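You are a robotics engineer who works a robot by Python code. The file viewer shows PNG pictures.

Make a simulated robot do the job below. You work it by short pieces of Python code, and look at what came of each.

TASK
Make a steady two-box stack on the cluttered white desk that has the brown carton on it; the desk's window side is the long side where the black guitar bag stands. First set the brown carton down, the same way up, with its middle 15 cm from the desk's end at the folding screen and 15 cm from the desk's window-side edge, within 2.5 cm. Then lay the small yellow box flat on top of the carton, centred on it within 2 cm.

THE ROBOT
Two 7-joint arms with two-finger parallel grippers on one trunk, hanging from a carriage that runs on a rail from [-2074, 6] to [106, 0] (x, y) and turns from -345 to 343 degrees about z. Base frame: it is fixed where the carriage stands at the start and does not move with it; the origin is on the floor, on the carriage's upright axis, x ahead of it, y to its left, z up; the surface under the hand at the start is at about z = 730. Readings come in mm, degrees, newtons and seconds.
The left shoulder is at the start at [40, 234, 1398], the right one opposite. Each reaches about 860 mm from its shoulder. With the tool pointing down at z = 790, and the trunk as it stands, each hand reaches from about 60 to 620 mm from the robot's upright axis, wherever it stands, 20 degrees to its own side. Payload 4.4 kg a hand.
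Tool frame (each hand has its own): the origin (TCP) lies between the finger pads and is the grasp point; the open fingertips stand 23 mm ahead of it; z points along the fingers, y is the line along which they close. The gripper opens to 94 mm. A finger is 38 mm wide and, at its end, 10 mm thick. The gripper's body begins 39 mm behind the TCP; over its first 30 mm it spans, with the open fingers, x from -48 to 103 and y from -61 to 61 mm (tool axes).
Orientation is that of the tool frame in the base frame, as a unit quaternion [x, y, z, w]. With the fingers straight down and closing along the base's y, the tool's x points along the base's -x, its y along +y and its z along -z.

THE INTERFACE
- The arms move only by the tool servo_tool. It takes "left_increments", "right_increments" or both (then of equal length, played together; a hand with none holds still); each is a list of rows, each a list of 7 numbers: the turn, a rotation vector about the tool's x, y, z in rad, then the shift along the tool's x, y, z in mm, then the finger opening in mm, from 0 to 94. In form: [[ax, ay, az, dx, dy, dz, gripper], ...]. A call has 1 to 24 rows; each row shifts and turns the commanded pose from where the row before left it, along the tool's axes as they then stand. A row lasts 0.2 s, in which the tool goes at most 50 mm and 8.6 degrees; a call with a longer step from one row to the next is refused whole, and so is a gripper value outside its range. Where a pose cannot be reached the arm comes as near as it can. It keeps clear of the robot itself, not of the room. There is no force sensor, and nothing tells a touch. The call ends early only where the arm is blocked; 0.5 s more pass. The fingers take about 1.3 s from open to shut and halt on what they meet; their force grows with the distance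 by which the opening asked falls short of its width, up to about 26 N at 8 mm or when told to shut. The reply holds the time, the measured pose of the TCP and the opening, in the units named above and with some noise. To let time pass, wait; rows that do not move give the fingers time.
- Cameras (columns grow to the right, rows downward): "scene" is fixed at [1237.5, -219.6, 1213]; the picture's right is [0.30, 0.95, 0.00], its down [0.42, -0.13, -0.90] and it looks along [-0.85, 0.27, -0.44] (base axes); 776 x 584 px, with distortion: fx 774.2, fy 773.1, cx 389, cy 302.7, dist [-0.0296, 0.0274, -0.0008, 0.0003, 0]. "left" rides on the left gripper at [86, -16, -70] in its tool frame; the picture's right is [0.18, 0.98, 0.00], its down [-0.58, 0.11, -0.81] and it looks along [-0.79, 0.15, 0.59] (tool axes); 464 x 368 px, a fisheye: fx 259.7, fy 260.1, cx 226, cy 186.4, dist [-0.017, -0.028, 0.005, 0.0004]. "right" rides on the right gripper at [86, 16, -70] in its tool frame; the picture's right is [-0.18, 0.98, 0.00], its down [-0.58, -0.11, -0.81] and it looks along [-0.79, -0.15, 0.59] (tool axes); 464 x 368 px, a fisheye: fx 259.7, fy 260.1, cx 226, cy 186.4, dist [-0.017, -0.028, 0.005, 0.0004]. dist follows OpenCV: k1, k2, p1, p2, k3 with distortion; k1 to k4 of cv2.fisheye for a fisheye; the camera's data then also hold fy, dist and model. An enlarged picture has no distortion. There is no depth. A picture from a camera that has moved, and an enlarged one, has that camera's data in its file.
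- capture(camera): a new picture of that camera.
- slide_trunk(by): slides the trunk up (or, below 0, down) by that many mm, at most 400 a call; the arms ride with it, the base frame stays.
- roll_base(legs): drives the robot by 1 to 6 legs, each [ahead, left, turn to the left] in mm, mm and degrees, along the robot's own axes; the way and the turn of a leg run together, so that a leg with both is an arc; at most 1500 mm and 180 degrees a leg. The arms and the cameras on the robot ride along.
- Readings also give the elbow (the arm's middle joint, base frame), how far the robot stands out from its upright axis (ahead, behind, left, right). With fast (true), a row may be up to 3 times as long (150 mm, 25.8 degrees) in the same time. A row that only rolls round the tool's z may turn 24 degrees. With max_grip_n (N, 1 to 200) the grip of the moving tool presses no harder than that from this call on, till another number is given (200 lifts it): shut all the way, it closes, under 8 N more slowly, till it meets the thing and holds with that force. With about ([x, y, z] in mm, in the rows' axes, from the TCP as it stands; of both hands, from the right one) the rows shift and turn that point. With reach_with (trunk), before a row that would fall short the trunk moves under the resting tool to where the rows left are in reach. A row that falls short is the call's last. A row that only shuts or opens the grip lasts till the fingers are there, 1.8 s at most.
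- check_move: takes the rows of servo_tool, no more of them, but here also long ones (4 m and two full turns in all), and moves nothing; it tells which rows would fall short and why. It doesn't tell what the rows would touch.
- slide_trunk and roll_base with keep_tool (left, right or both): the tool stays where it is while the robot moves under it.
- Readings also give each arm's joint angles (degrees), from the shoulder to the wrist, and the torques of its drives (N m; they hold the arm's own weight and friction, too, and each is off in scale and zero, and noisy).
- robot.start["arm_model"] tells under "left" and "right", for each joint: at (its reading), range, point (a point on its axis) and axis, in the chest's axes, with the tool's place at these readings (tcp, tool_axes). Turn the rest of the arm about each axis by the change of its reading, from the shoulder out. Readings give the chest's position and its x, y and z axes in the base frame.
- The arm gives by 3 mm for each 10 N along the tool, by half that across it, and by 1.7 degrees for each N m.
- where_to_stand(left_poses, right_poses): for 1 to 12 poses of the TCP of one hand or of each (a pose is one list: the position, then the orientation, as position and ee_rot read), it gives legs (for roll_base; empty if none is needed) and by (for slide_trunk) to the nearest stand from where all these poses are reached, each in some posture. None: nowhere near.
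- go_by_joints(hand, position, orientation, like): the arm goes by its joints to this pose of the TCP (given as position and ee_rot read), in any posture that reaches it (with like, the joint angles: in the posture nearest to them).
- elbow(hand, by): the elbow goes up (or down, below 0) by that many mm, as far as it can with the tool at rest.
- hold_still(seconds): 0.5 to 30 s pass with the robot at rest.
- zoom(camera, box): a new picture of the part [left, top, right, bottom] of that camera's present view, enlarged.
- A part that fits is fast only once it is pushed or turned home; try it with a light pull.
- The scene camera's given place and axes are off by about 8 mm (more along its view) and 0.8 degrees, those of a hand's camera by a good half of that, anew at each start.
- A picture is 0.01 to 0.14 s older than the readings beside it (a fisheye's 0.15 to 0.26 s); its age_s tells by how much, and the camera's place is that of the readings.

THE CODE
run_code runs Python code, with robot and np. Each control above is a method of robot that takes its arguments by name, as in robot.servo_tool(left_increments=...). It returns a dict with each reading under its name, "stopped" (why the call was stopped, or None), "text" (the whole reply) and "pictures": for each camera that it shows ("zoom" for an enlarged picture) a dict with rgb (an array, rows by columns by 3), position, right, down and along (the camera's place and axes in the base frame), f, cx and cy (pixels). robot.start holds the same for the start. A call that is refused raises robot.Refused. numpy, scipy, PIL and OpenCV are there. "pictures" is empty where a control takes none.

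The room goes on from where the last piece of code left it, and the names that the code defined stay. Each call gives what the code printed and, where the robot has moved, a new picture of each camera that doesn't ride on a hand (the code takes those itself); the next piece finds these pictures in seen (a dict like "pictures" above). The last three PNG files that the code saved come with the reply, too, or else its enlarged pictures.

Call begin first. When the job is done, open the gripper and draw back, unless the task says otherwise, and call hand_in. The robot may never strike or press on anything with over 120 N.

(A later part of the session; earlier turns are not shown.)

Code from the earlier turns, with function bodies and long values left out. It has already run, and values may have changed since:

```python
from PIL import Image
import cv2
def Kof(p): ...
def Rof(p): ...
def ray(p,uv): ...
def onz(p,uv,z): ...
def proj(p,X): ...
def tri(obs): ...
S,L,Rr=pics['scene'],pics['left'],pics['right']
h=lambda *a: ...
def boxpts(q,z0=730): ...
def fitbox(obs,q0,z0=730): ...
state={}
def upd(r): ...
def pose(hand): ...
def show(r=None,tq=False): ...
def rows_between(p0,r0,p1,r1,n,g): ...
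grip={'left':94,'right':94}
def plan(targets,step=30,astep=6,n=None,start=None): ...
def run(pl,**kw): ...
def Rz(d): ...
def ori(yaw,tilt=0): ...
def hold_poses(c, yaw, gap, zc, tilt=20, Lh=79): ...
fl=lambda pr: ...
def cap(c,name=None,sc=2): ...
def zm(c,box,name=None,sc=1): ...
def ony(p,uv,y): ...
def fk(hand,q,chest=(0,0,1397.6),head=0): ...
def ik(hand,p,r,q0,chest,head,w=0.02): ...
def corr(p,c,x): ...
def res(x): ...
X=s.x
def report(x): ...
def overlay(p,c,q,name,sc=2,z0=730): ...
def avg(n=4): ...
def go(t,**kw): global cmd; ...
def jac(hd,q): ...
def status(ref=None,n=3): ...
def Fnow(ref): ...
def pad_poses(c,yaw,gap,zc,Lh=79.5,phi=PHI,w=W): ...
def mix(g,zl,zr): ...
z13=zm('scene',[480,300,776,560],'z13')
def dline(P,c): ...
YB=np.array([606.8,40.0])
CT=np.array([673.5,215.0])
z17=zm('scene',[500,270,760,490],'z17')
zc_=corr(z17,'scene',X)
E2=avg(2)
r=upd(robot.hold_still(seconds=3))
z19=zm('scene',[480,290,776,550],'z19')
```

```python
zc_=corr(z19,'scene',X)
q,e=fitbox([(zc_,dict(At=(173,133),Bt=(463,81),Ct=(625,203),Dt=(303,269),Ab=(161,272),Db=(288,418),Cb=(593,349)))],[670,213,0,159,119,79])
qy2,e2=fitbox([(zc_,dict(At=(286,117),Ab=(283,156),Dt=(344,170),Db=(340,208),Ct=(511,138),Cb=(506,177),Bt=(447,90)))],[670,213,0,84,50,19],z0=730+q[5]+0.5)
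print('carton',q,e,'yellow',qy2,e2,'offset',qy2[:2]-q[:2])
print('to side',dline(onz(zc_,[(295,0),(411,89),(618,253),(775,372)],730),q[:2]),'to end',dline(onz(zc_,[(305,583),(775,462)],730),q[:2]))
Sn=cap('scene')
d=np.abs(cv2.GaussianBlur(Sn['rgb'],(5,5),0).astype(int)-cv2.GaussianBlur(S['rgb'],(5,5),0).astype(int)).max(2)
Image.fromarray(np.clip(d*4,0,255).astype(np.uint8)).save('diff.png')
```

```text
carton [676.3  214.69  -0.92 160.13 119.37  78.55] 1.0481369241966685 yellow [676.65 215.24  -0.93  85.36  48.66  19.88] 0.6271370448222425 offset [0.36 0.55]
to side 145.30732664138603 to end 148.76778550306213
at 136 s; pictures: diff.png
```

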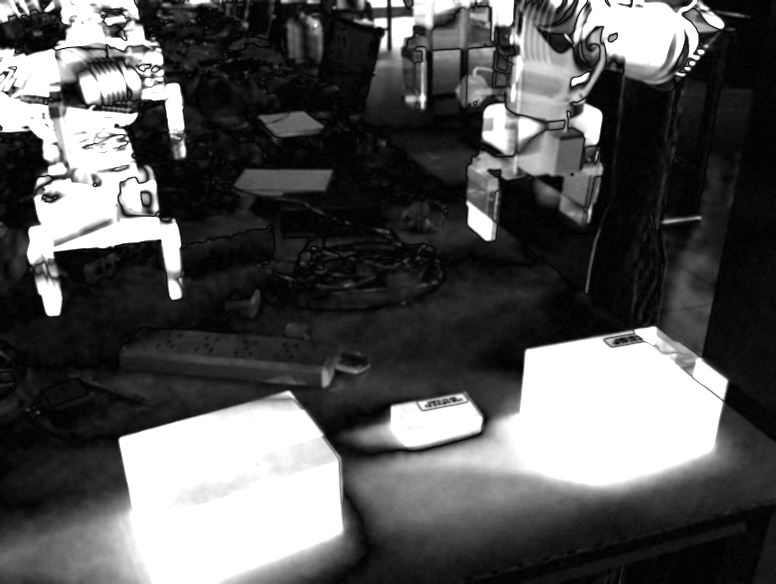

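```python
def edge(p,row,c0,c1):
    g=p['rgb'][row-2:row+3,c0:c1].astype(float).mean((0,2)); dg=np.abs(np.diff(g)); k=dg.argmax(); a_,b_=max(k-2,0),k+3
    return c0+0.5+(np.arange(len(dg))[a_:b_]*dg[a_:b_]).sum()/dg[a_:b_].sum()
for row,c0,c1 in ((150,600,630),(180,598,625),(240,582,606),(270,578,600),(150,660,690),(240,652,675),(300,648,672)):
    print(row,round(edge(S,row,c0,c1),1),round(edge(Sn,row,c0,c1),1))
cr=lambda p:np.clip((p['rgb'][0:360,540:740].astype(float)/255)**0.6*300,0,255).astype(np.uint8)
Image.fromarray(np.hstack([cr(S),cr(Sn)])).resize((1200,1080),Image.LANCZOS).save('bag.png')
for nm,p in (('z13 (t=99)',z13),('z19 (end)',z19)):
    print(nm,p['rgb'].shape)
```

```text
150 606.0 600.7
180 602.6 599.2
240 594.7 595.8
270 588.7 589.7
150 673.9 671.4
240 662.5 663.1
300 660.1 660.8
z13 (t=99) (584, 776, 3)
z19 (end) (584, 776, 3)
at 136 s; pictures: bag.png
```

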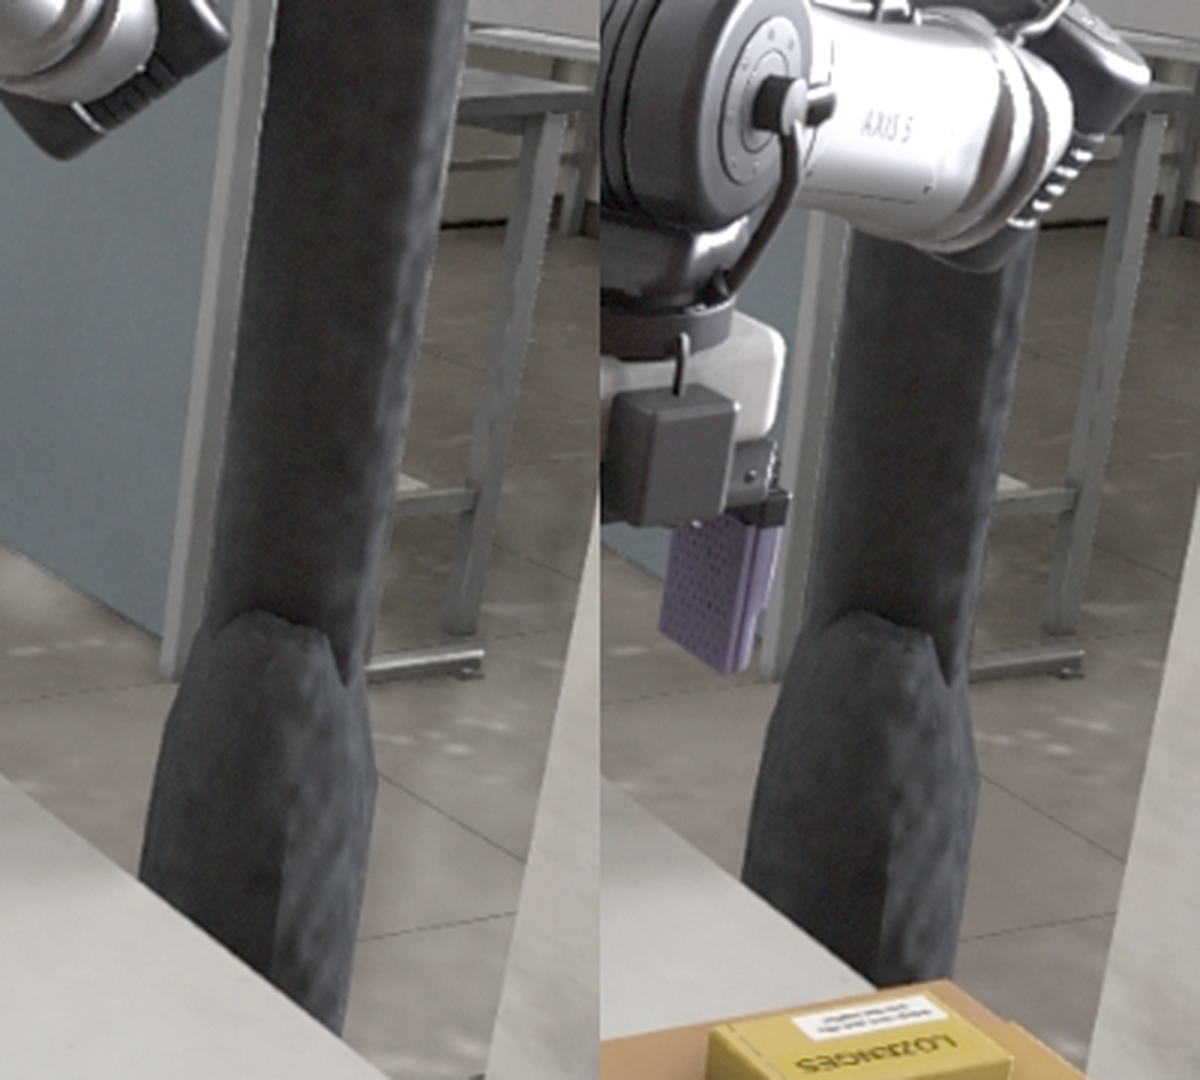

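```python
r=upd(robot.hold_still(seconds=10)); show()
S3=cap('scene')
for row,c0,c1 in ((240,582,606),(270,578,600),(240,652,675),(300,648,672),(400,515,535),(350,568,585)):
    print(row,round(edge(S,row,c0,c1),1),round(edge(Sn,row,c0,c1),1),round(edge(S3,row,c0,c1),1))
```

```text
t 146.2 stopped None base [103.2, -1.6, 0.1] chest [100.5, 0.4, 1279.2]
  left [610.0, 129.2, 969.7] [-0.045, 0.998, -0.001, -0.046] open 93.4 elbow [427.4, 389.2, 1090.3] q [54.1, 28.3, -62.9, 95.8, 64.1, -102.5, 63.2] 
  right [559.7, -258.6, 928.3] [0.0, 1.0, -0.003, 0.005] open 94.0 elbow [331.3, -492.0, 1080.1] q [39.5, 47.1, -54.8, 109.2, 57.5, -94.7, 50.1] 
240 594.7 595.8 595.8
270 588.7 589.7 589.7
240 662.5 663.1 663.2
300 660.1 660.8 660.8
400 524.5 521.0 521.0
350 582.1 575.3 575.3
at 146 s; pictures: scene
```

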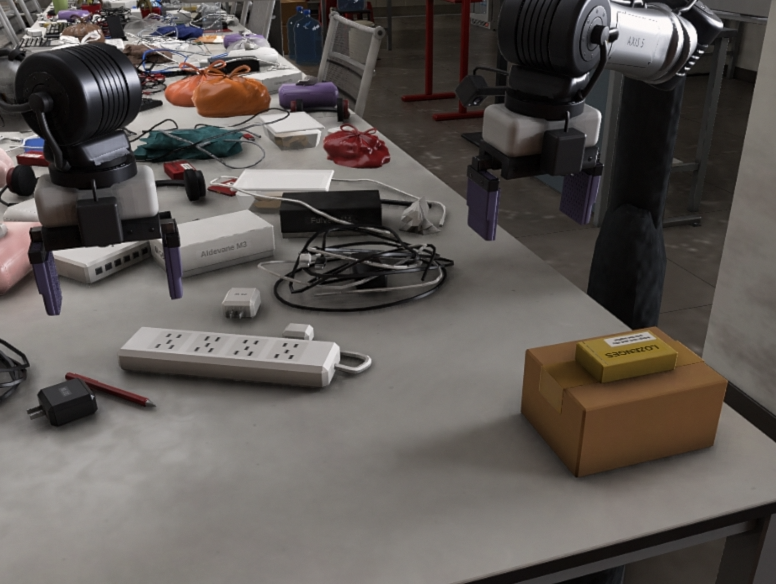

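Request:
hand_in()

```text
Handed in.
```

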